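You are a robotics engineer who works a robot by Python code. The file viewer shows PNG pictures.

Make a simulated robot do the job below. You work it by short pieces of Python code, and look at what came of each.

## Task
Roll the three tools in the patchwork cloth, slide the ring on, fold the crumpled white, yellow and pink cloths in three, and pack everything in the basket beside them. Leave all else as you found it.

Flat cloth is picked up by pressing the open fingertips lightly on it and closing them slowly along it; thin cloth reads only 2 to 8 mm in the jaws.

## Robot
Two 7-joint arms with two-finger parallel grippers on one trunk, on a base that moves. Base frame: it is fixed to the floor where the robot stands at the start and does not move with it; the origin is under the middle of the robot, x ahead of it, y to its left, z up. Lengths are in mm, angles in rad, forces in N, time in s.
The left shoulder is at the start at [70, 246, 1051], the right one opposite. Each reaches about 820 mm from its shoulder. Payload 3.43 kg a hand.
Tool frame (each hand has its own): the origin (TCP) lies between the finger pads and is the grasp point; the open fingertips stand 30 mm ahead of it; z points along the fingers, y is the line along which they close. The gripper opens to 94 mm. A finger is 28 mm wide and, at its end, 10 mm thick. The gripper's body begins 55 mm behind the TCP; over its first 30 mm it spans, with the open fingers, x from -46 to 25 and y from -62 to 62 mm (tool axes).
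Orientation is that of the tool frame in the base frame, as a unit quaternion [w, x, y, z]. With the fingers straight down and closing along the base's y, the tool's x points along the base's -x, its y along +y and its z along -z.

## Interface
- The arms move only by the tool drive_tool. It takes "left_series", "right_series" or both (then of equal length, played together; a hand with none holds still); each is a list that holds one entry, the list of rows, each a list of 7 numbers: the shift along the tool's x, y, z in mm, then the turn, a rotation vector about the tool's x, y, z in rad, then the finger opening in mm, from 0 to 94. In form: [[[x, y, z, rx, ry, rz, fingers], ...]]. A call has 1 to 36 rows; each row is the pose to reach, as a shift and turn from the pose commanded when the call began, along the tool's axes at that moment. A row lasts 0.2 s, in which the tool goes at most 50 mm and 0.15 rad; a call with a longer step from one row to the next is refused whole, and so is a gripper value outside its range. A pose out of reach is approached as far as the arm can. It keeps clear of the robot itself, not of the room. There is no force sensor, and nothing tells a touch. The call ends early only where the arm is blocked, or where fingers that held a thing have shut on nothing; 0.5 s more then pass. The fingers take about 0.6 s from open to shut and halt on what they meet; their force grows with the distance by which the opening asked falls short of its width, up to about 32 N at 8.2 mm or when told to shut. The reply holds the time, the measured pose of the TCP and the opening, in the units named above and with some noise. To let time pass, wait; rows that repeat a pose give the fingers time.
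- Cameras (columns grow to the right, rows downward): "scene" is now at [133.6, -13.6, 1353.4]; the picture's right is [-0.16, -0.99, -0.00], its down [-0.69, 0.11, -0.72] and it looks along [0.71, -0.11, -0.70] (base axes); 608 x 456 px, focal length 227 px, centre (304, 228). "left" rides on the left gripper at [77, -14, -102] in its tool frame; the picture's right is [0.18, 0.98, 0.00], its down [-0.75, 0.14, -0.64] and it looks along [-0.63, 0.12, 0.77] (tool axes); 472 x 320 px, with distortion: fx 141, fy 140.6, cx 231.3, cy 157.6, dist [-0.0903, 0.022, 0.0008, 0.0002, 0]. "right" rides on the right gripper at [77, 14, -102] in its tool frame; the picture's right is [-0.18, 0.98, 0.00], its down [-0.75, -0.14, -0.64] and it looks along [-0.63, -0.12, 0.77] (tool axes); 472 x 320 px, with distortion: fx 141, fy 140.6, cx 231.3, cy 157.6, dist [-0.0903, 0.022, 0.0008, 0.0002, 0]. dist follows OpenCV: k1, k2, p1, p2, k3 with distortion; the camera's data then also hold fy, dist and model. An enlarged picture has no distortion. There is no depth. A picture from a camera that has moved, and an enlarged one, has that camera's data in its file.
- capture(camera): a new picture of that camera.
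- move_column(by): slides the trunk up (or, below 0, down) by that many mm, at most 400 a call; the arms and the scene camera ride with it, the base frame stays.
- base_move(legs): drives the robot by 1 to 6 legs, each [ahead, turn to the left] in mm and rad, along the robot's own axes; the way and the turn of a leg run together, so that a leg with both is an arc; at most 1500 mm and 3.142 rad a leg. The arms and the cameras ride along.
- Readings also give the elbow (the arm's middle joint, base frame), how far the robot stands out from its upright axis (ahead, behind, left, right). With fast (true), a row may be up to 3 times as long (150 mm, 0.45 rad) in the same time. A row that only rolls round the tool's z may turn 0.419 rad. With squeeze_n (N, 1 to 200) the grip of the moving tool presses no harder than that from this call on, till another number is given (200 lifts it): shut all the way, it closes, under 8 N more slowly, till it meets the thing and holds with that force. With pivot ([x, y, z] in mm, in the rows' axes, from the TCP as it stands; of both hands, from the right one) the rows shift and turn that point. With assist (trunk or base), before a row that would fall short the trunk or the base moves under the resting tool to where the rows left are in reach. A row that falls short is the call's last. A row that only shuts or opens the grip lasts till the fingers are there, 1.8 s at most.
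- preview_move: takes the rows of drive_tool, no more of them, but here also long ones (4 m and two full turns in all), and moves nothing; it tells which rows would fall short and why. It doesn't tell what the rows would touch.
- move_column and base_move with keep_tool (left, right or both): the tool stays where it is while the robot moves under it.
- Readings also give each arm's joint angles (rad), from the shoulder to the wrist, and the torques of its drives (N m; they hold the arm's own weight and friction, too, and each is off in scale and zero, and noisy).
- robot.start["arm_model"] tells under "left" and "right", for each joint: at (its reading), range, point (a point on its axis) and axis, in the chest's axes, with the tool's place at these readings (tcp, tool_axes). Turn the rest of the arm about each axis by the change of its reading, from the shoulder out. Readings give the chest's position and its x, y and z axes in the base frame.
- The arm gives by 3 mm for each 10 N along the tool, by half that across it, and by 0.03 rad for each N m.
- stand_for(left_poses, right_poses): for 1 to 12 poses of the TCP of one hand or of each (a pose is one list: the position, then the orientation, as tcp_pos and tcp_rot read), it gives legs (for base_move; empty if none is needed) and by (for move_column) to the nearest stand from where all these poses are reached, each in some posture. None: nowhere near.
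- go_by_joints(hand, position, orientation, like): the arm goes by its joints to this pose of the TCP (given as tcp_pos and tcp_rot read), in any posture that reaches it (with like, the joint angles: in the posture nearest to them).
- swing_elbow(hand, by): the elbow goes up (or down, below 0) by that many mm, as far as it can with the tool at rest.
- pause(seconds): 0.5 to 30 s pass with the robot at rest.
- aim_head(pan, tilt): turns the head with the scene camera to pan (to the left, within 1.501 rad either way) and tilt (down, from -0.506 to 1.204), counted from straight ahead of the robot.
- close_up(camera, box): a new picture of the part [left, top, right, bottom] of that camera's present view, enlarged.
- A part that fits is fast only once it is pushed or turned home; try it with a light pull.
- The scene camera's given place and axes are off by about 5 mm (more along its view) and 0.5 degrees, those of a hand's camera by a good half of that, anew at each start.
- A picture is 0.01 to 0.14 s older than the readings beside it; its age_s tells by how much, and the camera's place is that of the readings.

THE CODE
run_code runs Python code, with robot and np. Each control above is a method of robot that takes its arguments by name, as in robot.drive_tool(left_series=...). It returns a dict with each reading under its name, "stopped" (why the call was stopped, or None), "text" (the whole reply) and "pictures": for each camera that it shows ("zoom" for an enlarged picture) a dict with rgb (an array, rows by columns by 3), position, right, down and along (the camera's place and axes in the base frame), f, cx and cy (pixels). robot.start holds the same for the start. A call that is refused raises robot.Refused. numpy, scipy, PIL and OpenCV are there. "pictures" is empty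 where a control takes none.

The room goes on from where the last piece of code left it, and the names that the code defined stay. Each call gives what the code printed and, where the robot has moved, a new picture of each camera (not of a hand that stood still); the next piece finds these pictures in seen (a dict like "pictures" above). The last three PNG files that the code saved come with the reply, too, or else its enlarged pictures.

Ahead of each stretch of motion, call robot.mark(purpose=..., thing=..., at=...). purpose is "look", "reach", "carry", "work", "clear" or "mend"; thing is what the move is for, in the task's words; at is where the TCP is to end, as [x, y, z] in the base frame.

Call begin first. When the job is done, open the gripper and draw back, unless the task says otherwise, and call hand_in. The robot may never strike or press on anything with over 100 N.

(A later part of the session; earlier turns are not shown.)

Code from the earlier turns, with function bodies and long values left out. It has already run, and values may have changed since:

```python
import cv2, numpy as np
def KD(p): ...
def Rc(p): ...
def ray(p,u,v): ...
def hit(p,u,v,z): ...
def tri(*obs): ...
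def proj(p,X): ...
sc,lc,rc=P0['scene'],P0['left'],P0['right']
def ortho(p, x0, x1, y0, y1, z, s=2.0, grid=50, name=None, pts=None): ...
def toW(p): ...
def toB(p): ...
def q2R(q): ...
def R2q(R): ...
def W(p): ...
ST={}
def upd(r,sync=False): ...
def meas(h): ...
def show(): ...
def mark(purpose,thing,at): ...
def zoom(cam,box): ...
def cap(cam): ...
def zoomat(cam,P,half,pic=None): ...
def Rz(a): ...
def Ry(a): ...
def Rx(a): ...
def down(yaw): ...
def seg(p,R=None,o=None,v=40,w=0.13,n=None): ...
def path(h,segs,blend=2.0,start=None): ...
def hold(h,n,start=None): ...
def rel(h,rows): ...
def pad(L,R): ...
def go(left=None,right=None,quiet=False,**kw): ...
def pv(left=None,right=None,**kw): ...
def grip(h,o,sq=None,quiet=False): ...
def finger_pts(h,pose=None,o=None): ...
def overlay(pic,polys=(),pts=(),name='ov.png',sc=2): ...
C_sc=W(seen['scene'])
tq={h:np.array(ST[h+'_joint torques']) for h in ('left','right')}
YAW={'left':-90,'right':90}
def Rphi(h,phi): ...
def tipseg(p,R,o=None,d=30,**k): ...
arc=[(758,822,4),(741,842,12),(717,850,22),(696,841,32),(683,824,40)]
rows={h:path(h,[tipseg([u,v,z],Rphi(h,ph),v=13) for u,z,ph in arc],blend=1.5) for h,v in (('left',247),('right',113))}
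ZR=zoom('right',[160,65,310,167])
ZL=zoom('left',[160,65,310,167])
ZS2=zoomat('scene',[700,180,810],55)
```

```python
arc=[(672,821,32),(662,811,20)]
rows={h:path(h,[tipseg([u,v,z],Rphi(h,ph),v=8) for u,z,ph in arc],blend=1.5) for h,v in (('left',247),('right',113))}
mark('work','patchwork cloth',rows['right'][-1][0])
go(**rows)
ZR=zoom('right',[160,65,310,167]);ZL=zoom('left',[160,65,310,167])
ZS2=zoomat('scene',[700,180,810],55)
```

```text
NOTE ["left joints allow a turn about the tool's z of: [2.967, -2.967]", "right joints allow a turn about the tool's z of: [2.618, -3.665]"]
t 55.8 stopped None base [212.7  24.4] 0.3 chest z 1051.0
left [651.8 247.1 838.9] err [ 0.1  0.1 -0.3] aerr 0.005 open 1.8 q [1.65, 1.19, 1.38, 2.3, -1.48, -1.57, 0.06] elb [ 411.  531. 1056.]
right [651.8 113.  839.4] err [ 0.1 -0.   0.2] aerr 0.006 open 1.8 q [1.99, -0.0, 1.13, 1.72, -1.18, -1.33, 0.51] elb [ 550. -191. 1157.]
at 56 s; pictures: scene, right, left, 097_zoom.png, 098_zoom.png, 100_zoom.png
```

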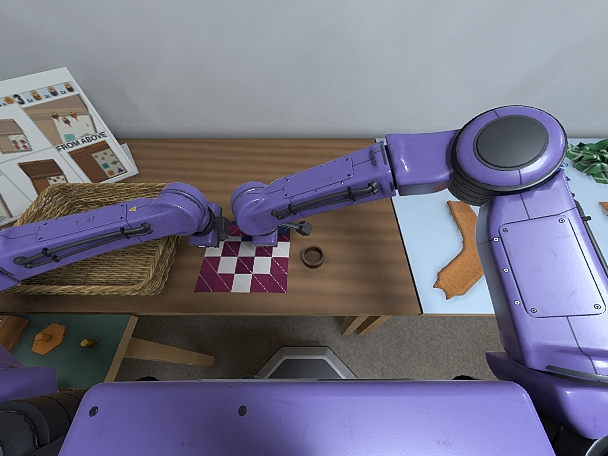

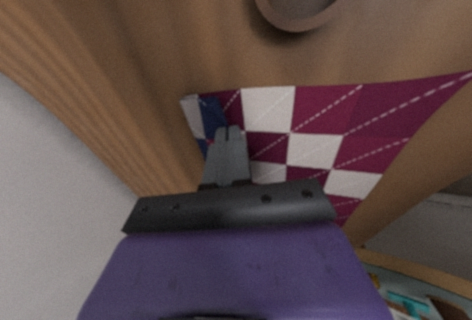

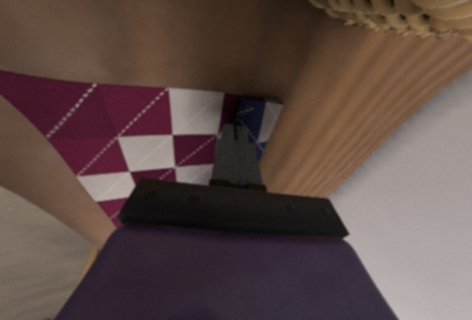

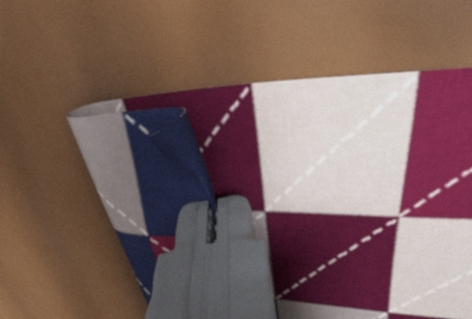

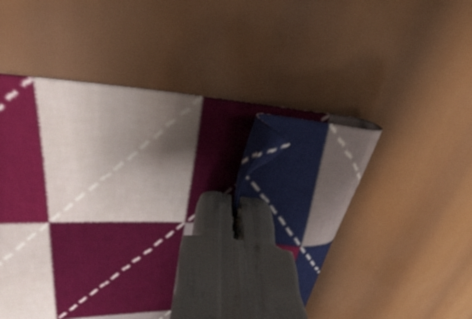

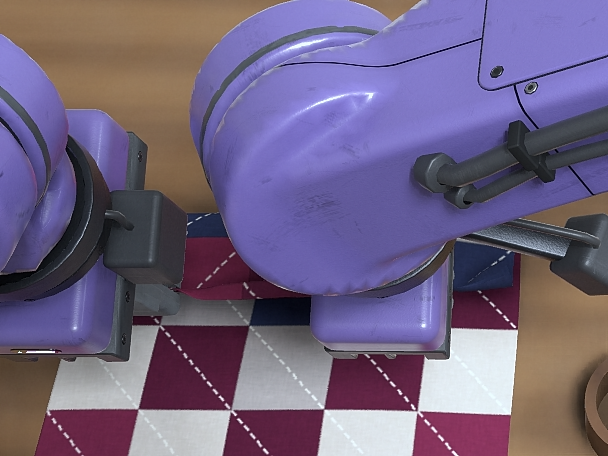

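```python
rows={}
for h,v in (('left',247),('right',113)):
    rows[h]=path(h,[tipseg([657,v,810],Rphi(h,18),o=18,n=3),seg(None,n=1),tipseg([645,v,817],Rphi(h,15),o=24,v=8),tipseg([655,v,845],Rphi(h,3),o=45,v=16),tipseg([700,v,860],Rphi(h,-18),o=60,v=22)],blend=1.5)
mark('clear','patchwork cloth',rows['right'][-1][0])
go(**rows)
ZR=zoom('right',[140,30,330,160]);ZL=zoom('left',[140,30,330,160])
ZS2=zoomat('scene',[690,180,810],55)
```

```text
NOTE ["left joints allow a turn about the tool's z of: [3.491, -4.189]", "right joints allow a turn about the tool's z of: [3.142, -3.665]"]
t 59.5 stopped None base [212.7  24.4] 0.3 chest z 1050.3
left [709.4 247.5 888.9] err [0.2 0.5 0.4] aerr 0.004 open 58.6 q [1.79, 0.76, 1.32, 1.53, -0.46, -2.12, -0.09] elb [ 502.  452. 1094.]
right [709.2 113.5 888.2] err [-0.1  0.5 -0.3] aerr 0.005 open 61.0 q [1.77, -0.15, 1.27, 0.87, -0.28, -2.0, 0.06] elb [ 558. -148. 1098.]
at 60 s; pictures: scene, right, left, 103_zoom.png, 104_zoom.png, 106_zoom.png
```

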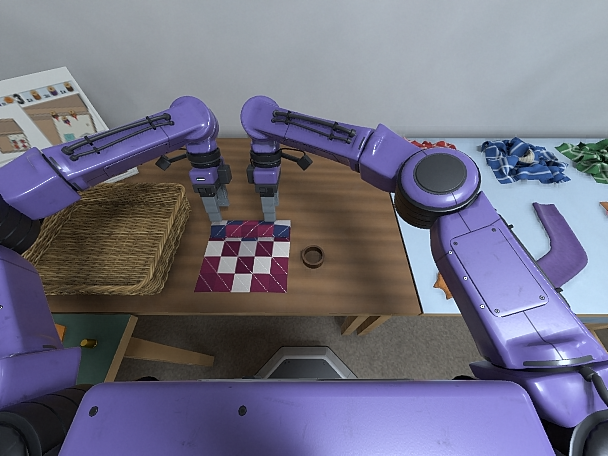

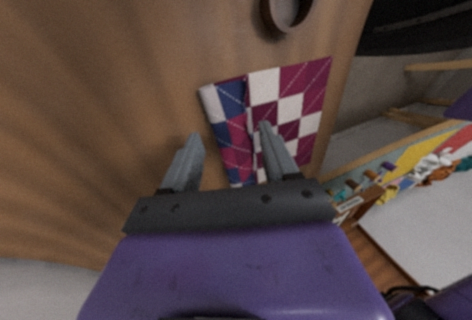

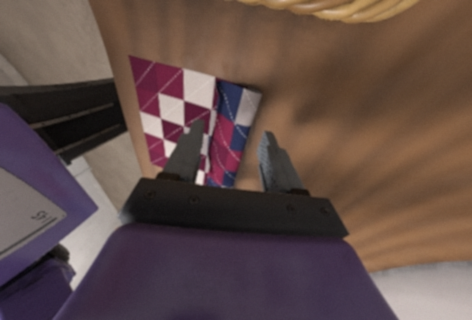

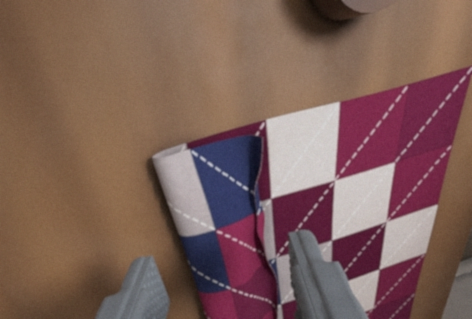

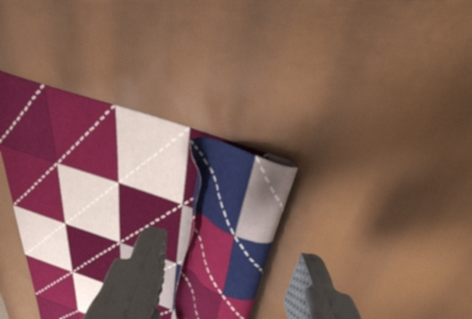

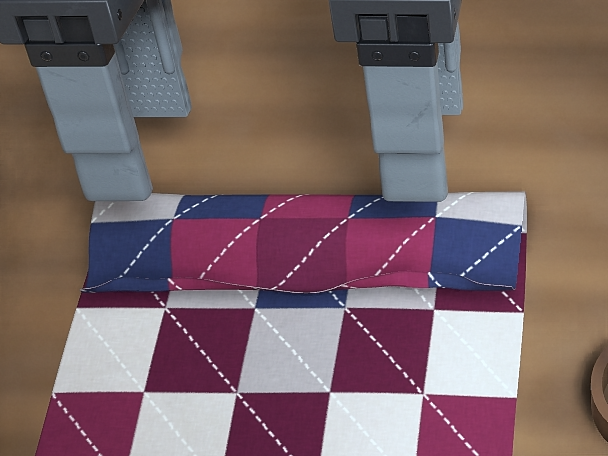

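```python
print('flap line mid-left',tri((ZS2,172,219),(ZL,235,236)))
print('flap line mid-right',tri((ZS2,436,218),(ZR,216,233)))
print('flap line right end',tri((ZS2,524,221),(ZR,190,150)))
print('flap line left end',tri((ZS2,90,222),(ZL,255,156)))
print('flap corner r',tri((ZS2,518,289),(ZR,260,137)),'l',tri((ZS2,81,290),(ZL,193,140)))
print('main line', hit(ZS2,300,309,801),hit(ZS2,300,393,801), 'back',hit(ZS2,300,194,812),hit(ZS2,450,193,812))
print('edge mid',hit(ZS2,300,292,806),hit(ZS2,300,292,815))
ZZ=zoomat('scene',[685,180,810],30)
```

```text
flap line mid-left (array([690.9, 243.9, 817.9]), array([2.5, 2.5]))
flap line mid-right (array([693.3, 115.2, 815.9]), array([2.8, 2.8]))
flap line right end (array([696.1,  70.6, 808.2]), array([2.2, 2.2]))
flap line left end (array([691.4, 287.5, 812.8]), array([1.9, 1.9]))
flap corner r (array([656.1,  73.1, 806.9]), array([3.3, 3.3])) l (array([654.1, 285.2, 807.1]), array([1.7, 1.7]))
main line [646.6 178.1 801. ] [600.3 171.6 801. ] back [709.1 184.8 812. ] [710.2 107.2 812. ]
edge mid [653.4 178.1 806. ] [648.  175.5 815. ]
at 60 s; pictures: 109_zoom.png
```

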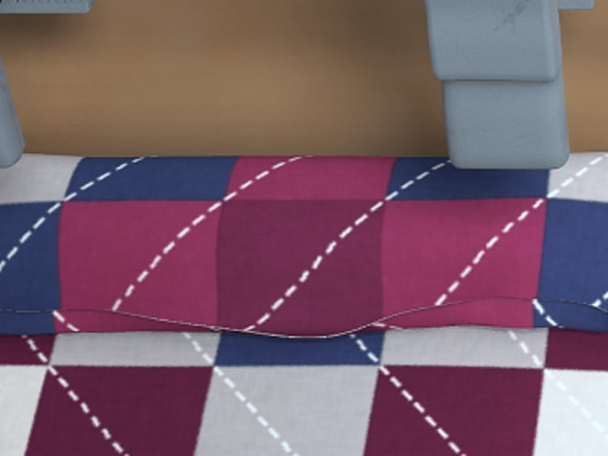

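```python
LIB3=r'''
from scipy.spatial import cKDTree
def boxpts(x0,x1,y0,y1,z0,z1,st=7):
    g=[np.linspace(a,b,max(2,int(np.ceil((b-a)/st))+1)) for a,b in ((x0,x1),(y0,y1),(z0,z1))]
    G=np.stack(np.meshgrid(*g,indexing='ij'),-1); m=np.zeros(G.shape[:3],bool)
    m[0]=m[-1]=True;m[:,0]=m[:,-1]=True;m[:,:,0]=m[:,:,-1]=True
    return G[m]
_a=np.linspace(0,2*np.pi,40,endpoint=False)
_cyl=np.array([[r*np.cos(a),r*np.sin(a),z] for z,r in [(-125,45),(-135,45),(-145,45),(-160,52),(-175,56),(-190,56),(-205,56),(-220,50),(-235,35)] for a in _a])
def handpts(h,row,fingers=True):
    p,R,o=row; s=-14 if h=='left' else 14
    P=[boxpts(-25,25,-62,62,-85,-55),boxpts(-27,27,-48,48,-125,-85),boxpts(-48,-25,-28,28,-115,-68),_cyl,boxpts(62,102,s-18,s+18,-128,-88),boxpts(45,70,s-8,s+8,-140,-115)]
    if fingers:
        for k in (1,-1):
            P.append(boxpts(-14,14,o/2,o/2+10,12,30,5)*[1,k,1]); P.append(boxpts(-16,16,o/2,o/2+17,-55,12)*[1,k,1])
    return np.vstack(P)@R.T+p
def check(left=None,right=None,verbose=True):
    left,right=pad(left,right); n=len(left or right)
    left=left or hold('left',n); right=right or hold('right',n)
    out=[]
    for a,b in zip(left,right):
        A=handpts('left',a);B=handpts('right',b)
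        out.append((cKDTree(A).query(B)[0].min(),A[:,2].min(),B[:,2].min(),A[:,1].max()))
    out=np.array(out)
    if verbose: print('rows',n,'min gap %.0f @%d'%(out[:,0].min(),out[:,0].argmin()),'lowest L %.0f R %.0f'%(out[:,1].min(),out[:,2].min()))
    return out
'''
exec(LIB3); open('lib3.py','w').write(LIB3)
scW=W(sc)
print('basket far right rim',tri((scW,221.2,191.9),(C_sc,183.2,185.7)))
print('basket near right rim',tri((scW,60+378/3.04,160+290/3.04),(C_sc,139,288)))
LEAN={'left':0,'right':35}
def Rroll(h,phi,lean=None):
    l=LEAN[h] if lean is None else lean
    return Ry(-phi)@Rx(l if h=='right' else -l)@down(YAW[h])
def rpose(h,c,v,phi,back=0,lean=None,d=17):
    R=Rroll(h,phi,lean); return np.array([c[0],v,c[1]])-(d+back)*R[:,2],R
print(Rroll('right',0)[:,2],Rroll('right',70)[:,2])
for h,v in (('left',203),('right',157)):
    for phi in (-50,70):
        p,R=rpose(h,(700,858),v,phi); print(h,phi,p,end=' '); pv(**{h:path(h,[seg(p,R)])})
```

```text
basket far right rim (array([773.3, 360.8, 884.7]), array([0.1, 0.1]))
basket near right rim (array([485.4, 361.4, 886.1]), array([1.1, 1.1]))
[ 0.   0.6 -0.8] [ 0.8  0.6 -0.3]
left -50 [713.  203.  868.9] every row is in reach
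left 70 [684.  203.  863.8] every row is in reach
right -50 [710.7 147.2 867. ] every row is in reach
right 70 [686.9 147.2 862.8] every row is in reach
at 60 s; pictures: scene
```

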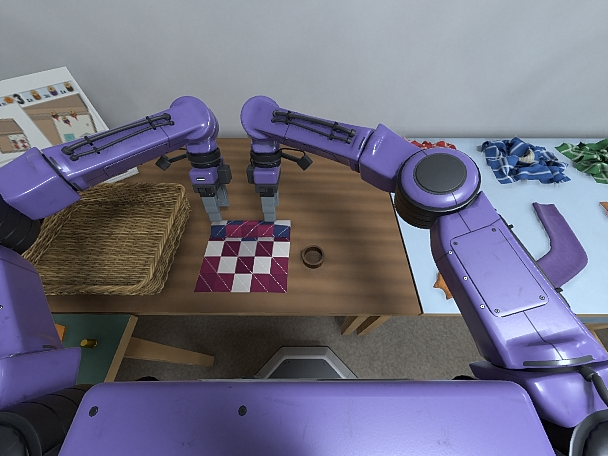

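```python
C=(700,858)
L=path('left',[seg(*rpose('left',C,285,-42,back=48),60,v=20,w=0.09)])
R=hold('right',1)+path('right',[seg([693,160,868],down(90),54,v=18),seg([693,163,845],v=12),seg([693,163,832.3],v=5)],blend=1.5)
check(L,R)
mark('reach','bundle of tools in the patchwork cloth',R[-1][0])
go(left=L,right=R)
ZR=zoom('right',[160,65,310,167])
ZS2=zoomat('scene',[690,180,810],55)
```

```text
rows 10 min gap 24 @0 lowest L 848 R 802
NOTE ["left joints allow a turn about the tool's z of: [2.967, -3.665]", "right joints allow a turn about the tool's z of: [2.094, -3.316]"]
t 61.8 stopped None base [212.7  24.4] 0.3 chest z 1052.0
left [743.8 285.2 906.5] err [0.3 0.2 0.2] aerr 0.006 open 58.6 q [1.86, 0.38, 0.86, 0.86, 0.45, -2.74, -0.06] elb [ 549.  359. 1112.]
right [693.4 163.5 832.9] err [0.4 0.5 0.6] aerr 0.004 open 54.1 q [1.78, -0.21, 1.19, 1.09, -0.71, -1.55, 0.1] elb [ 554. -131. 1101.]
at 62 s; pictures: scene, right, left, 116_zoom.png, 118_zoom.png
```

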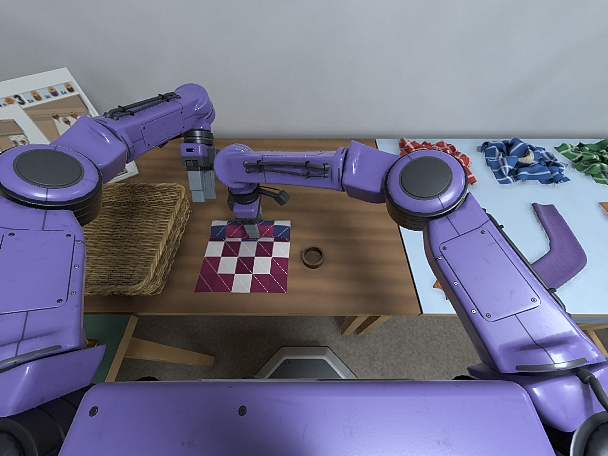

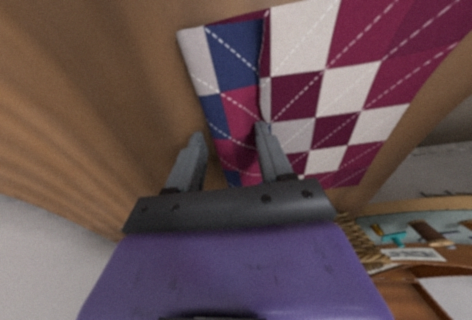

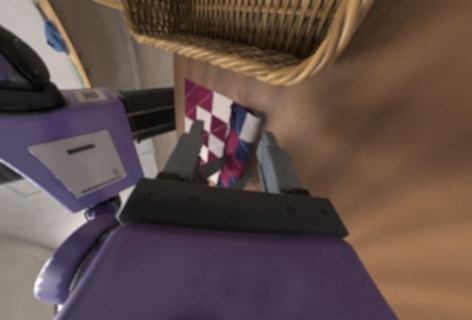

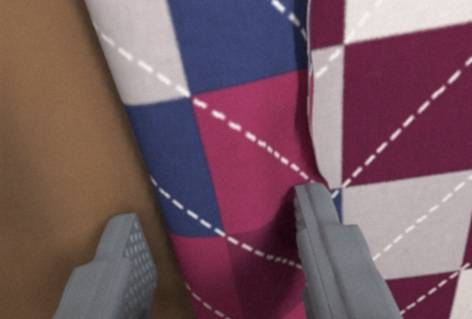

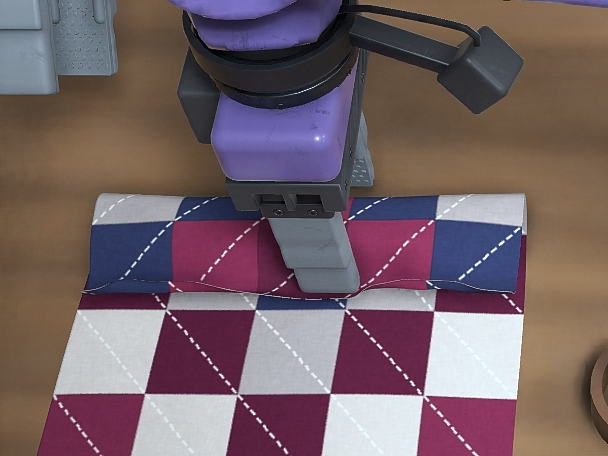

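```python
mark('work','bundle of tools in the patchwork cloth',[693,163,833.5])
go(right=path('right',[seg([693,163,833.5],n=1),seg(None,o=15,n=4),seg(None,n=2)],blend=1),squeeze_n=9)
ZR=zoom('right',[160,45,330,160])
ZS2=zoomat('scene',[690,180,810],55)
```

```text
NOTE ["right joints allow a turn about the tool's z of: [2.094, -3.316]"]
t 65.2 stopped None base [212.7  24.4] 0.3 chest z 1052.0
left [743.6 285.2 906.5] err [0.1 0.2 0.2] aerr 0.006 open 58.6 q [1.86, 0.38, 0.86, 0.86, 0.45, -2.74, -0.06] elb [ 549.  359. 1112.]
right [693.2 163.7 834.3] err [0.2 0.7 0.8] aerr 0.007 open 30.8 q [1.79, -0.21, 1.19, 1.09, -0.71, -1.55, 0.1] elb [ 553. -132. 1101.]
at 65 s; pictures: scene, right, 121_zoom.png, 123_zoom.png
```

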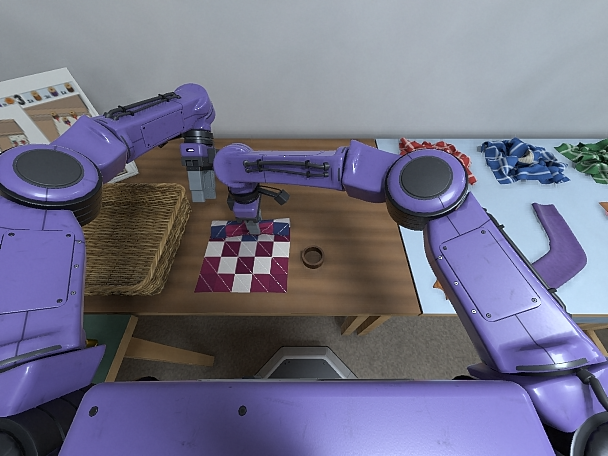

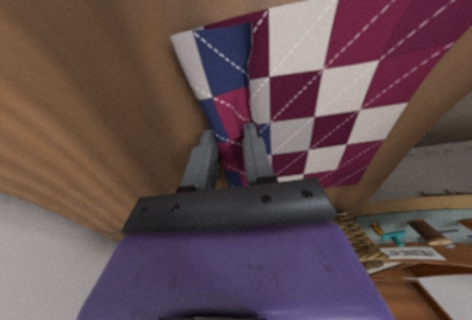

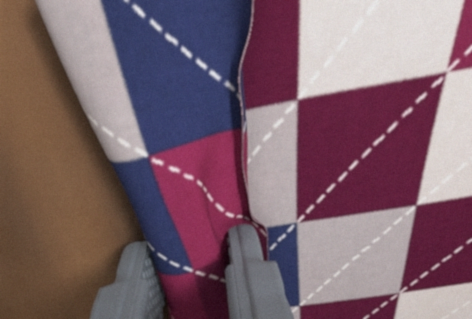

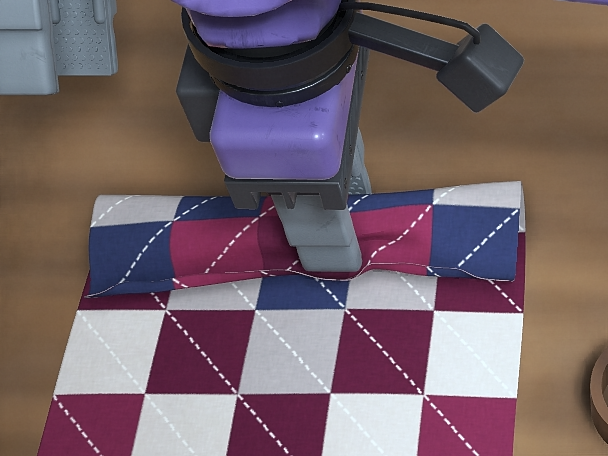

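```python
C=(700,855)
R=path('right',[seg(*rpose('right',c,163,ph,lean=0,d=23),w=0.11) for c,ph in [((691,820),18),((692,829),38),((696,840),55),(C,70)]],blend=1.5)
check(None,R); pv(right=R)
mark('work','bundle of tools in the patchwork cloth',R[-1][0])
go(right=R)
ZR=zoom('right',[150,40,330,162])
ZL=zoom('left',[170,100,310,195])
ZS2=zoomat('scene',[690,180,840],55)
```

```text
rows 13 min gap 56 @0 lowest L 857 R 804
every row is in reach
NOTE ["right joints allow a turn about the tool's z of: [1.396, -3.665]", 'stopped in row 8 (right hand): the held thing left the tool; the commanded pose is now the measured one']
t 67.3 stopped stopped in row 8 (right hand): the held thing left the tool; the commanded pose is now the measured one base [212.7  24.4] 0.3 chest z 1050.7
left [743.8 285.1 906.4] err [0.3 0.1 0.1] aerr 0.006 open 58.6 q [1.86, 0.38, 0.86, 0.86, 0.45, -2.75, -0.06] elb [ 549.  359. 1111.]
right [678.7 163.1 848.1] err [0. 0. 0.] aerr 0.000 open 16.2 q [2.12, -0.28, 1.01, 1.62, -1.42, -1.27, 0.79] elb [ 520. -114. 1178.]
Traceback (most recent call last):
  File "code35", line 6, in <module>
    go(right=R)
    ~~^^^^^^^^^
RuntimeError: stopped: stopped in row 8 (right hand): the held thing left the tool; the commanded pose is now the measured one
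at 67 s; pictures: scene, right
```

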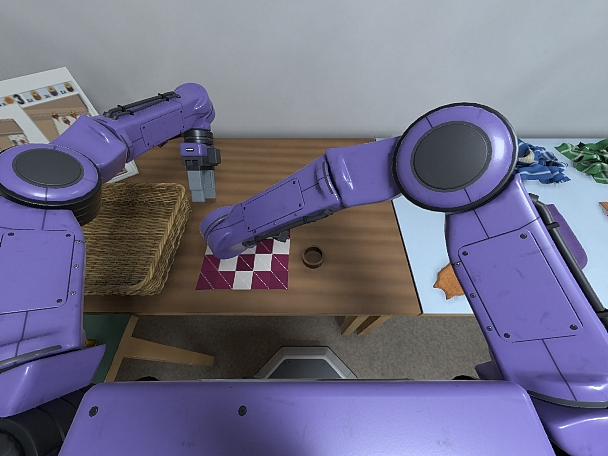

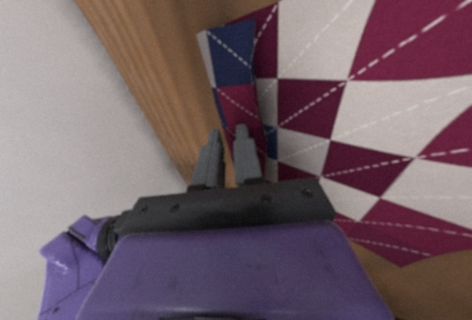

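```python
ZR=zoom('right',[150,10,350,190])
ZL=zoom('left',[170,85,310,195])
ZS2=zoomat('scene',[690,180,840],55)
print(meas('right'))
```

```text
(array([678.7, 163.1, 848.1]), array([[-0. , -0.8,  0.7],
       [-1. ,  0. ,  0. ],
       [-0. , -0.7, -0.8]]))
at 69 s; pictures: 128_zoom.png, 129_zoom.png, 131_zoom.png
```

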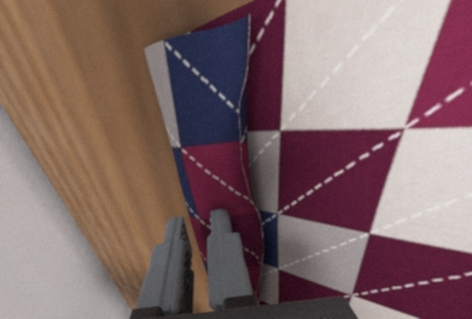

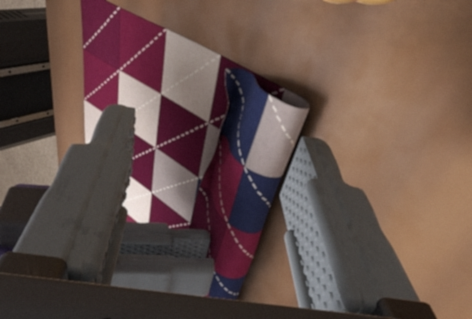

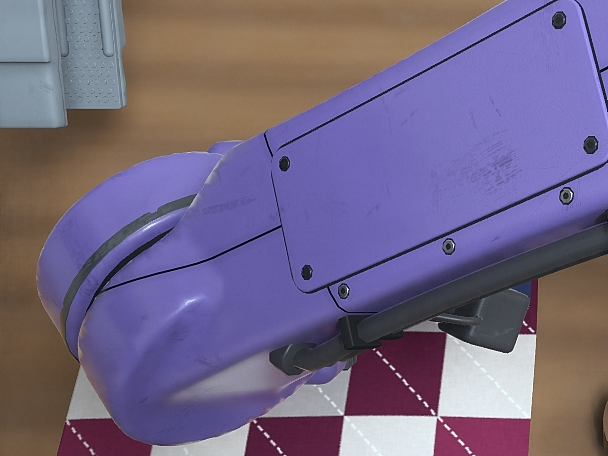

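```python
R=path('right',[seg([684,160,866],Rphi('right',25),30,w=0.11),seg([700,150,880],Rphi('right',0),56,w=0.11)],blend=1.5)
check(None,R)
mark('mend','bundle of tools in the patchwork cloth',R[-1][0])
go(right=R)
ZR=zoom('right',[150,40,330,175])
ZL=zoom('left',[190,95,290,195])
ZS2=zoomat('scene',[690,180,810],51)
```

```text
rows 8 min gap 56 @7 lowest L 857 R 816
NOTE ["right joints allow a turn about the tool's z of: [2.269, -3.491]"]
t 70.9 stopped None base [212.7  24.4] 0.3 chest z 1050.6
left [743.8 285.2 906.4] err [0.3 0.2 0.1] aerr 0.006 open 58.6 q [1.86, 0.38, 0.86, 0.86, 0.45, -2.75, -0.06] elb [ 549.  359. 1111.]
right [700.3 149.8 880.1] err [ 0.3 -0.2  0.1] aerr 0.003 open 57.1 q [1.87, -0.16, 1.23, 1.12, -0.63, -1.64, 0.11] elb [ 552. -146. 1125.]
at 71 s; pictures: scene, right, 133_zoom.png, 134_zoom.png, 136_zoom.png
```

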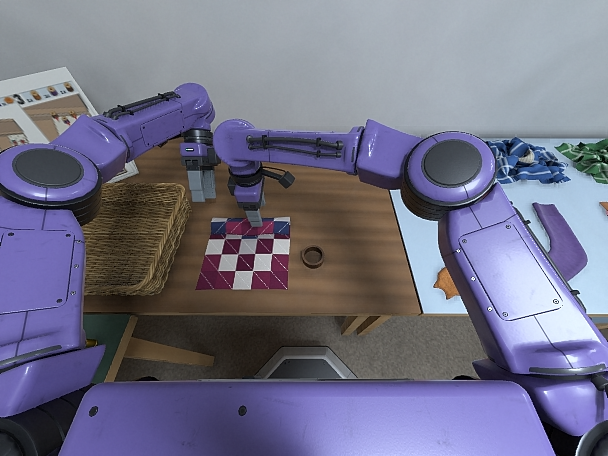

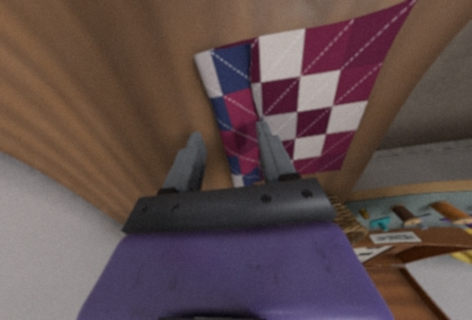

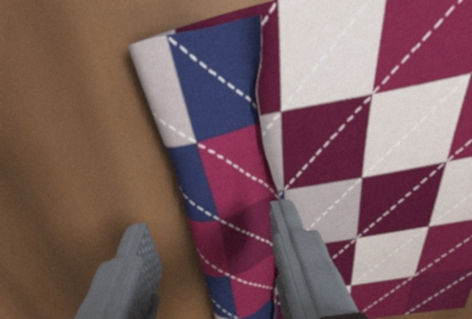

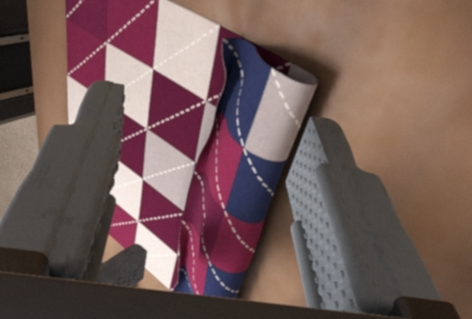

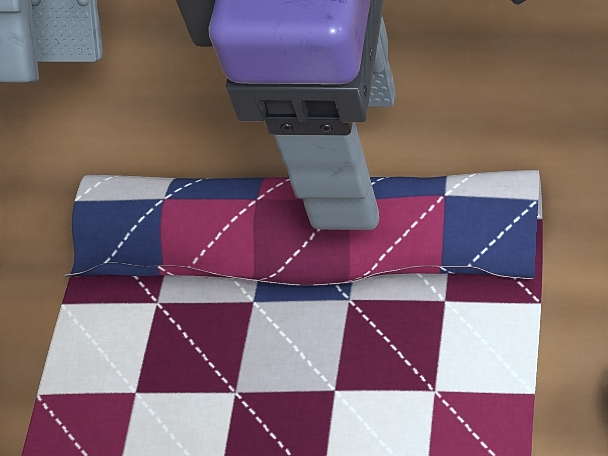

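```python
print('back',hit(ZS2,300,177,812),'edge',hit(ZS2,300,284,804),'line',hit(ZS2,300,301,801))
Rg=Rphi('right',-1.5)
R=path('right',[tipseg([704,165,822],Rg,50,v=14),tipseg([704,165,800.5],Rg,v=6)],blend=1.5)
mark('mend','bundle of tools in the patchwork cloth',R[-1][0])
go(right=R)
ZS2=zoomat('scene',[690,180,810],40)
ZL=zoom('left',[190,95,290,195])
```

```text
back [718.  185.8 812. ] edge [662.  179.5 804. ] line [654.6 179.1 801. ]
NOTE ["right joints allow a turn about the tool's z of: [2.094, -3.316]"]
t 73.0 stopped None base [212.6  24.4] 0.3 chest z 1051.2
left [742.  284.7 907.5] err [-1.5 -0.3  1.2] aerr 0.005 open 58.6 q [1.86, 0.38, 0.86, 0.86, 0.45, -2.74, -0.06] elb [ 549.  359. 1111.]
right [702.8 164.9 837.3] err [-2.  -0.1  6.8] aerr 0.007 open 51.8 q [1.76, -0.24, 1.2, 0.99, -0.67, -1.62, 0.06] elb [ 552. -124. 1092.]
at 74 s; pictures: scene, right, 140_zoom.png, 141_zoom.png
```

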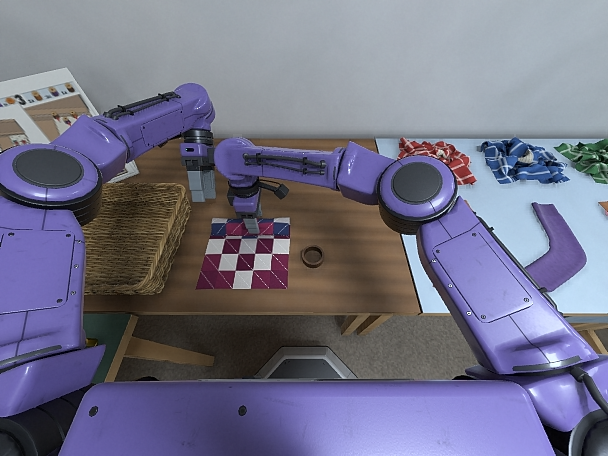

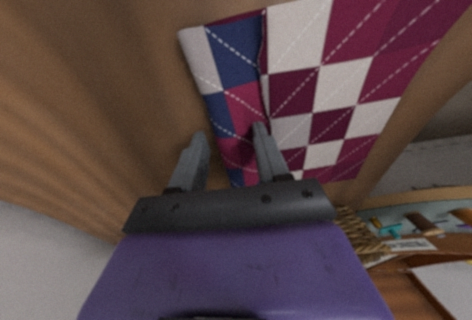

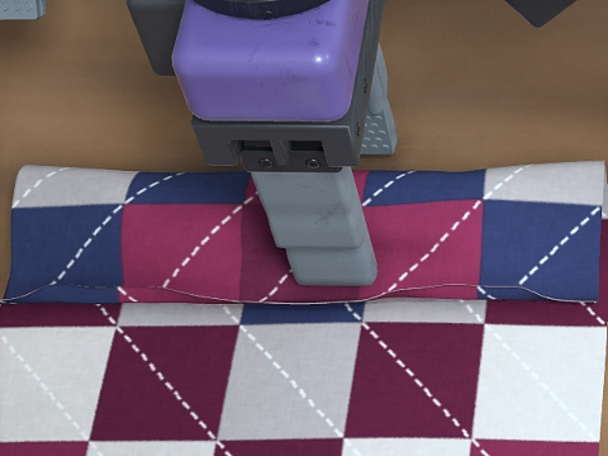

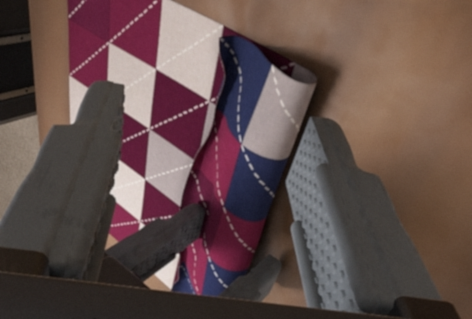

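```python
R=path('right',[tipseg([703,165,815],Rg,v=10),tipseg([693,165,828],Rg,70,v=10)],blend=1.2)
mark('mend','bundle of tools in the patchwork cloth',R[-1][0])
go(right=R)
ZS2=zoomat('scene',[690,180,810],51)
ZL=zoom('left',[190,100,280,190])
ZR=zoom('right',[180,40,300,175])
```

```text
NOTE ["right joints allow a turn about the tool's z of: [2.094, -3.491]"]
t 75.8 stopped None base [212.7  24.4] 0.3 chest z 1051.0
left [743.7 285.2 906.7] err [0.2 0.2 0.4] aerr 0.006 open 58.6 q [1.86, 0.38, 0.86, 0.86, 0.45, -2.75, -0.06] elb [ 549.  359. 1111.]
right [693.5 165.2 857.9] err [-0.3  0.2 -0.1] aerr 0.003 open 70.3 q [1.82, -0.21, 1.21, 1.07, -0.64, -1.62, 0.1] elb [ 551. -130. 1110.]
at 77 s; pictures: scene, right, 145_zoom.png, 146_zoom.png, 147_zoom.png
```

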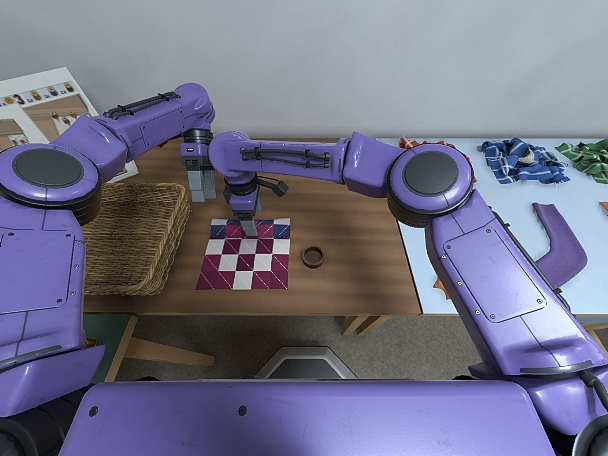

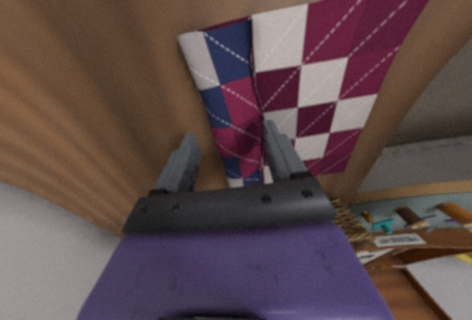

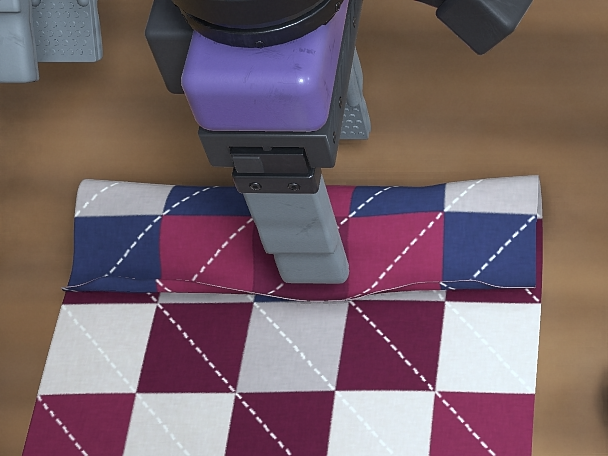

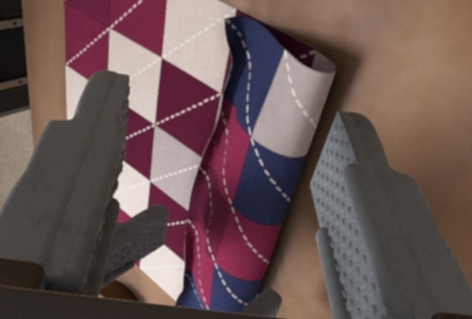

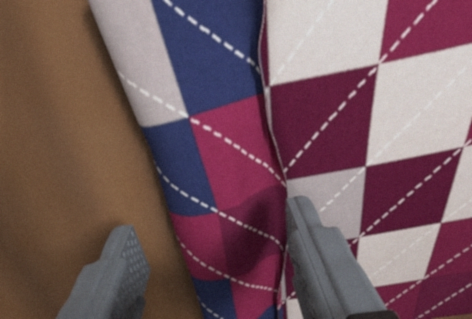

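```python
print('flat corner check',hit(ZS2,152,303,801),hit(ZL,222,93,801),'|',hit(ZS2,137,393,801),hit(ZL,156,125,801),'|',hit(ZS2,443,302,801),hit(ZR,270,86,801),hit(ZS2,440,392,801),hit(ZR,378,65,801))
def shifted(p,d):
    q=dict(p); q['position']=p['position']+np.array([d[0],d[1],0]); return q
dL=(hit(ZS2,152,303,801)-hit(ZL,222,93,801)+hit(ZS2,137,393,801)-hit(ZL,156,125,801))/2
dR=(hit(ZS2,443,302,801)-hit(ZR,270,86,801)+hit(ZS2,440,392,801)-hit(ZR,378,65,801))/2
ZLc=shifted(ZL,dL);ZRc=shifted(ZR,dR)
def curve3d(pa,A,pb,B,zr=(799,830)):
    B=np.array(B,float); Bd=np.vstack([np.linspace(B[i],B[i+1],30) for i in range(len(B)-1)]); t=cKDTree(Bd)
    for a in A:
        zs=np.arange(*zr,0.25); X=np.array([hit(pa,*a,z) for z in zs]); d=t.query(proj(pb,X))[0]
        print(a,X[d.argmin()],round(d.min(),1))
curve3d(ZS2,[(240,224),(228,235),(215,249),(205,264),(195,277)],ZLc,[(272,259),(250,243),(236,222),(226,195),(222,175),(225,150),(227,130)])
print()
curve3d(ZS2,[(205,188),(185,198),(165,213),(148,230),(130,250),(112,271)],ZLc,[(290,200),(270,178),(256,152),(248,125),(246,95),(247,70),(243,42)])
print()
curve3d(ZS2,[(440,215),(422,232),(402,252),(385,270),(370,285)],ZRc,[(190,118),(215,132),(240,148),(265,167),(283,184)])
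```

```text
flat corner check [653.2 247.7 801. ] [658.3 243.9 801. ] | [606.5 245.  801. ] [612.4 199.4 801. ] | [654.7 112.6 801. ] [658.6 114.3 801. ] [607.9 110.1 801. ] [612.7 115.3 801. ]
(240, 224) [689.2 209.8 813.8] 0.0
(228, 235) [683.6 214.7 812.8] 0.5
(215, 249) [676.7 220.  811.2] 0.3
(205, 264) [670.6 224.5 807.8] 0.2
(195, 277) [665.9 229.3 803.8] 0.2

(205, 188) [715.6 233.  806. ] 10.1
(185, 198) [708.1 240.8 808. ] 0.4
(165, 213) [697.7 247.8 810.2] 0.3
(148, 230) [688.2 254.2 809.8] 0.1
(130, 250) [678.8 261.6 806.8] 0.3
(112, 271) [670.3 269.9 801.5] 0.4

(440, 215) [686.5 113.8 826. ] 0.1
(422, 232) [677.5 121.4 825.2] 0.2
(402, 252) [669.2 130.4 821. ] 0.2
(385, 270) [662.9 138.3 815.5] 0.2
(370, 285) [658.  145.5 810.2] 0.1
at 77 s; pictures: none, as the robot has not moved
```

```python
dL=hit(ZS2,152,303,801)-hit(ZL,222,93,801); ZLc=shifted(ZL,dL)
print(hit(ZS2,247,301,801),hit(ZLc,198,165,801),hit(ZS2,236,392,801),hit(ZLc,150,180,801))
curve3d(ZS2,[(240,224),(228,235),(215,249),(205,264),(195,277)],ZLc,[(272,259),(250,243),(236,222),(226,195),(222,175),(225,150),(227,130)])
print()
curve3d(ZS2,[(205,188),(185,198),(165,213),(148,230),(130,250),(112,271)],ZLc,[(290,200),(270,178),(256,152),(248,125),(246,95),(247,70),(243,42)])
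overlay(ZS2,finger_pts('right')+finger_pts('left'),[],'ov1.png')
overlay(ZR,finger_pts('right'),[],'ov2.png')
overlay(ZL,finger_pts('right')+finger_pts('left'),[],'ov3.png')
```

```text
[654.6 203.8 801. ] [646.1 195.8 801. ] [607.3 201.  801. ] [607.5 159.2 801. ]
(240, 224) [684.3 207.2 821. ] 0.2
(228, 235) [679.2 212.4 819.2] 0.3
(215, 249) [674.  218.5 815.2] 0.0
(205, 264) [669.3 223.7 809.8] 0.2
(195, 277) [664.9 228.8 805.2] 0.2

(205, 188) [707.8 228.9 816.8] 0.3
(185, 198) [700.  236.2 819.5] 0.3
(165, 213) [691.3 243.9 819.5] 0.2
(148, 230) [683.5 251.1 816.8] 0.3
(130, 250) [675.7 259.5 811.5] 0.3
(112, 271) [668.3 268.4 804.8] 0.3
at 77 s; pictures: ov1.png, ov2.png, ov3.png
```

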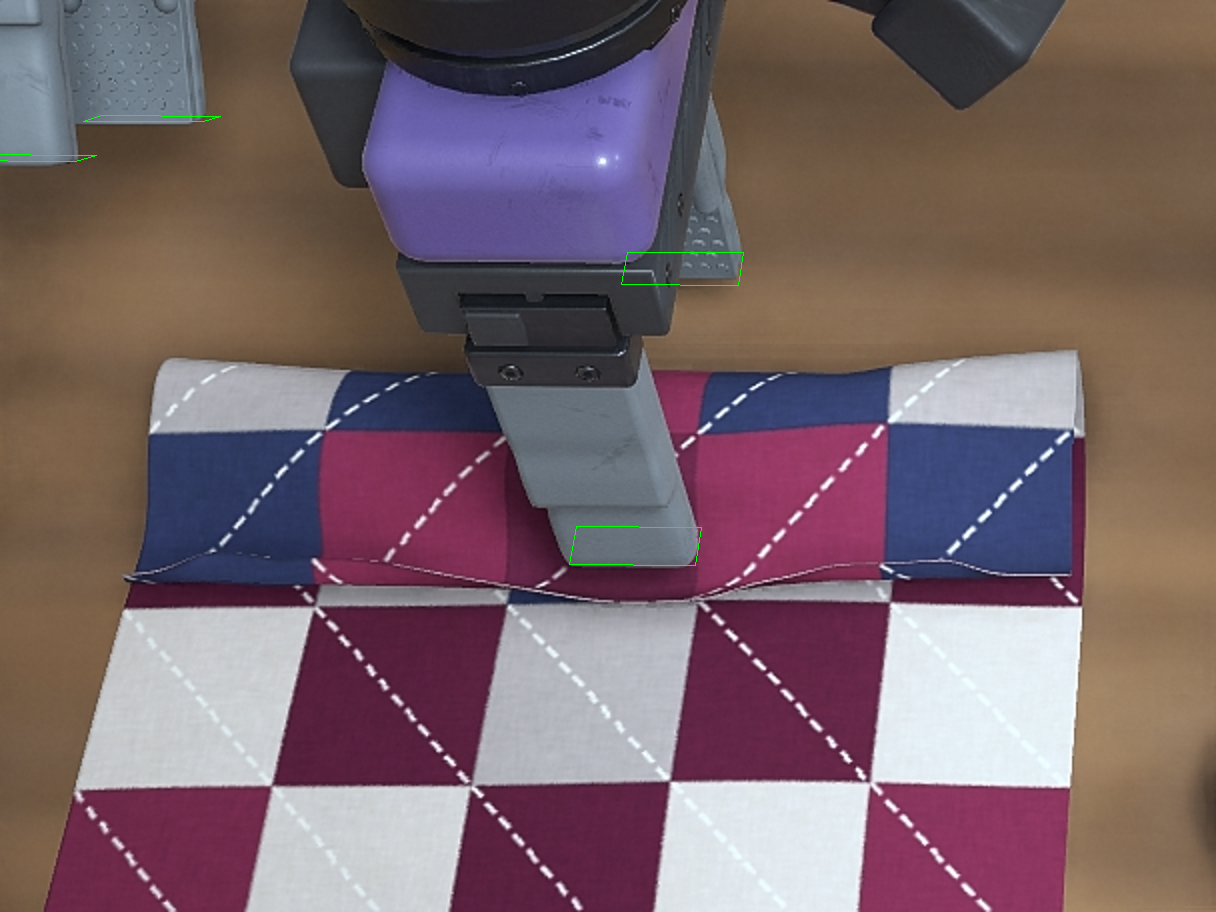

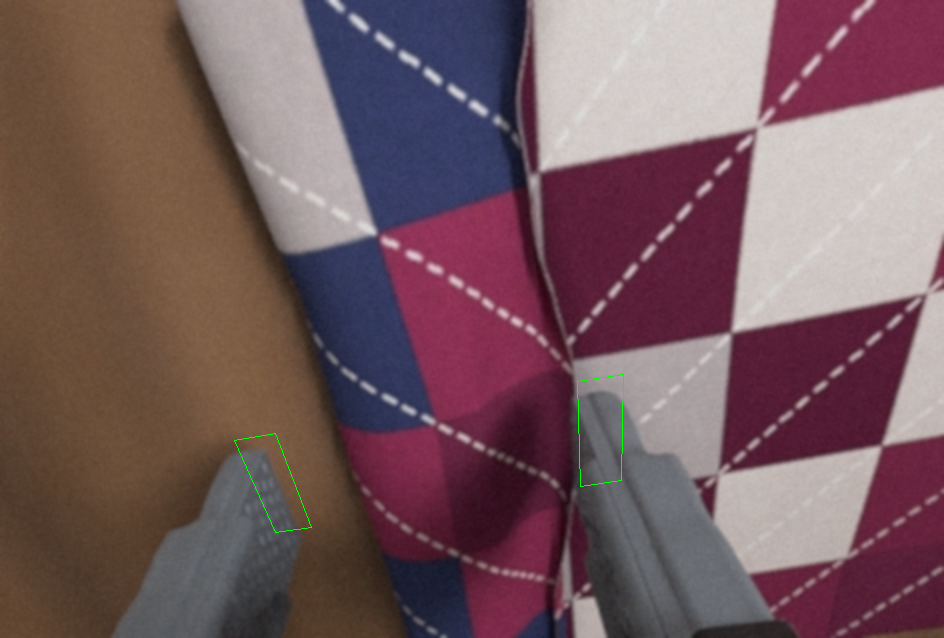

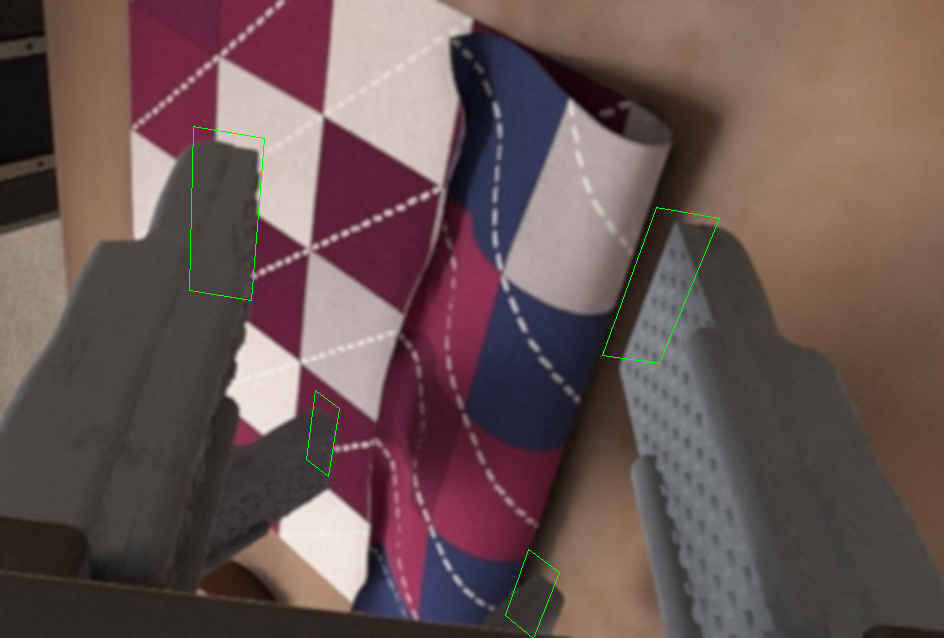

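```python
R=path('right',[tipseg([692,165,812],Rg,56,v=10),tipseg([692,165,801.3],Rg,v=5)],blend=1.5)
mark('mend','bundle of tools in the patchwork cloth',R[-1][0])
go(right=R)
if meas('right')[0][2]<834.5:
    go(right=path('right',[tipseg([688,165,801.3],Rg,28,n=5),seg(None,o=0,n=3),seg(None,n=2)],blend=1),squeeze_n=14)
ZS2=zoomat('scene',[690,180,810],51)
ZL=zoom('left',[190,100,280,190])
ZR=zoom('right',[170,20,310,175])
```

```text
NOTE ["right joints allow a turn about the tool's z of: [2.094, -3.316]"]
t 79.4 stopped None base [212.7  24.4] 0.3 chest z 1051.6
left [743.6 285.3 906.4] err [0.2 0.3 0.1] aerr 0.006 open 58.6 q [1.86, 0.38, 0.86, 0.86, 0.45, -2.74, -0.06] elb [ 549.  359. 1112.]
right [693.3 165.3 831.1] err [ 0.5  0.3 -0.2] aerr 0.003 open 55.4 q [1.76, -0.22, 1.2, 1.06, -0.7, -1.59, 0.09] elb [ 553. -129. 1094.]
NOTE ["right joints allow a turn about the tool's z of: [2.094, -3.316]"]
t 88.3 stopped None base [212.7  24.4] 0.3 chest z 1051.7
left [743.7 285.2 906.4] err [0.2 0.2 0.1] aerr 0.006 open 58.6 q [1.86, 0.38, 0.86, 0.86, 0.45, -2.74, -0.06] elb [ 549.  359. 1112.]
right [689.1 165.3 832. ] err [0.4 0.3 0.7] aerr 0.005 open 17.2 q [1.77, -0.22, 1.2, 1.08, -0.7, -1.58, 0.1] elb [ 553. -129. 1097.]
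at 90 s; pictures: scene, right, 152_zoom.png, 153_zoom.png, 154_zoom.png
```

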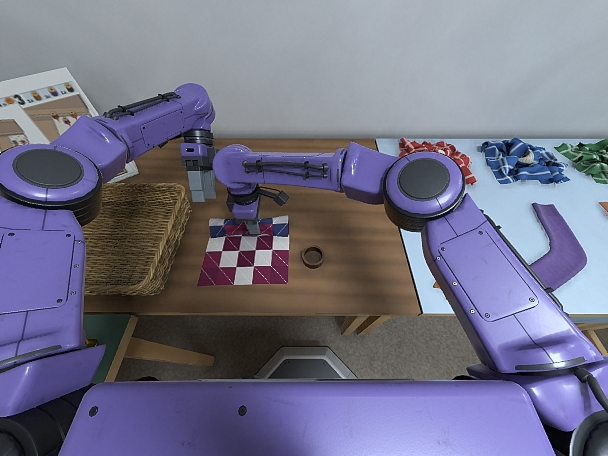

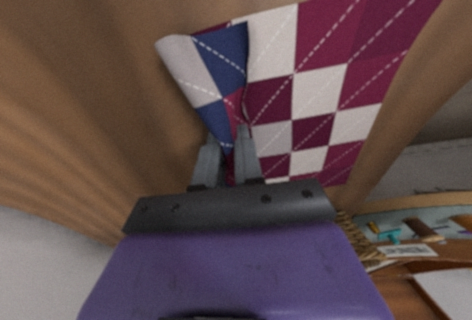

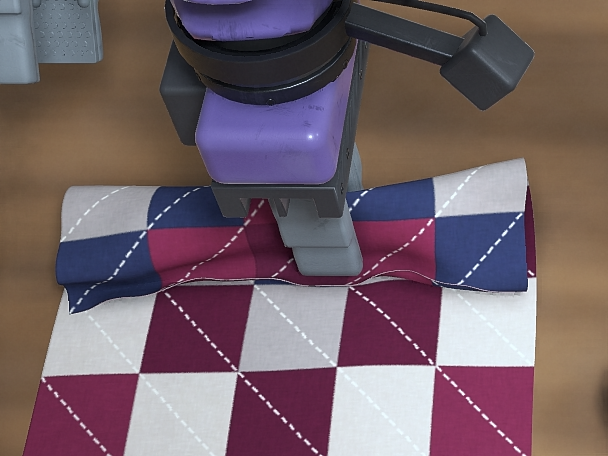

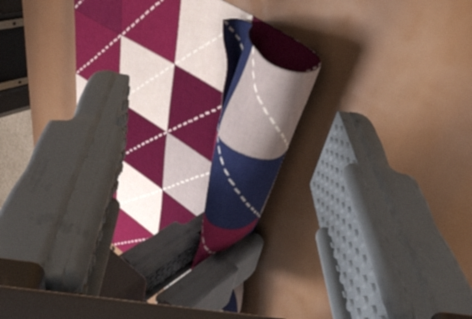

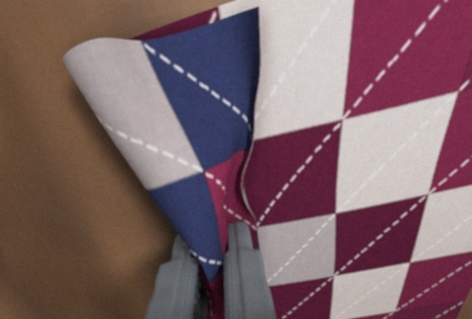

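```python
C=(700,853)
R=path('right',[seg(*rpose('right',c,163,ph,lean=0,d=14),w=0.11) for c,ph in [((687,825),18),((688,831),38),((693,839),55),(C,70)]],blend=1.5)
check(None,R)
mark('work','bundle of tools in the patchwork cloth',R[-1][0])
go(right=R)
ZR=zoom('right',[150,30,330,165])
ZL=zoom('left',[170,80,300,195])
ZS2=zoomat('scene',[690,180,840],55)
```

```text
rows 13 min gap 54 @0 lowest L 857 R 802
NOTE ["right joints allow a turn about the tool's z of: [2.443, -0.873]"]
t 93.1 stopped None base [212.7  24.4] 0.3 chest z 1050.6
left [743.7 285.2 906.4] err [0.2 0.2 0.1] aerr 0.004 open 58.6 q [1.86, 0.38, 0.86, 0.86, 0.45, -2.75, -0.06] elb [ 549.  359. 1111.]
right [686.5 162.8 857.7] err [-0.4 -0.2 -0.1] aerr 0.005 open 16.2 q [1.9, -0.31, 1.01, 1.67, -1.84, -1.84, 1.28] elb [ 538. -105. 1122.]
at 94 s; pictures: scene, right, 157_zoom.png, 158_zoom.png, 160_zoom.png
```

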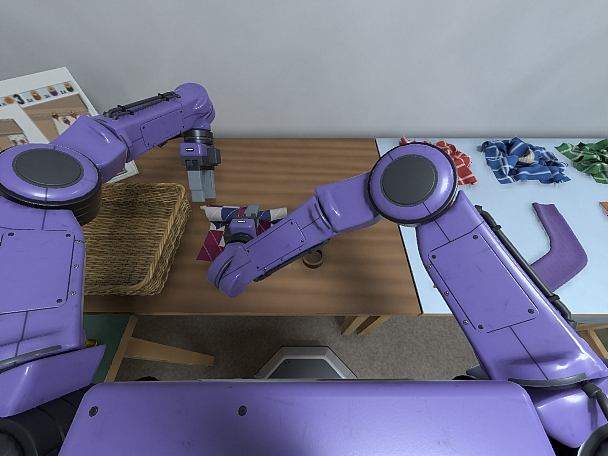

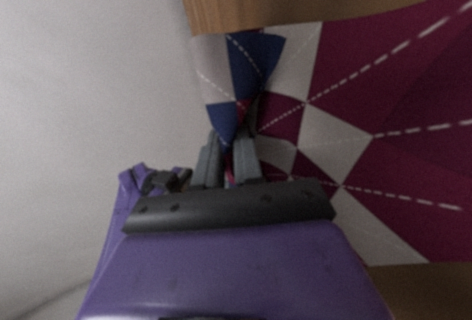

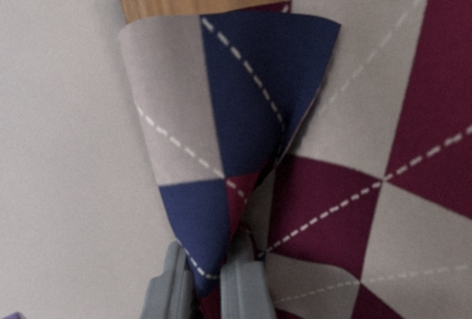

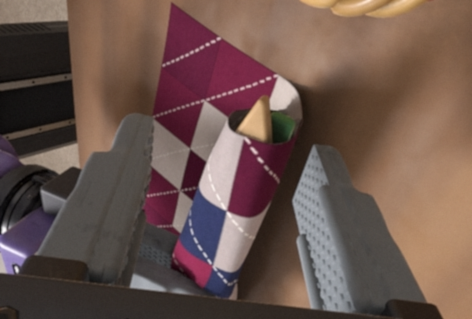

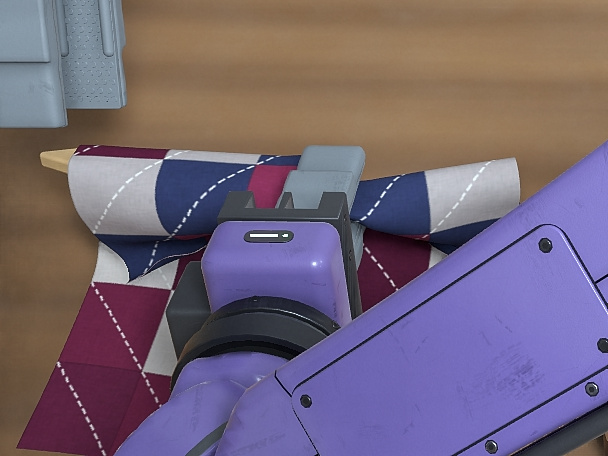

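```python
print('wood tip',tri((ZS2,41,157),(ZL,265,97)))
print('cloth end corner', tri((ZS2,77,146),(ZL,245,138)))
ZL2=zoom('left',[215,105,275,165])
ZS3=zoomat('scene',[700,260,850],26)
ZR2=zoom('right',[185,95,275,185])
```

```text
wood tip (array([718.5, 306.2, 860.2]), array([1.9, 1.9]))
cloth end corner (array([719. , 287.6, 867.3]), array([0.5, 0.5]))
at 99 s; pictures: 162_zoom.png, 164_zoom.png, 165_zoom.png
```

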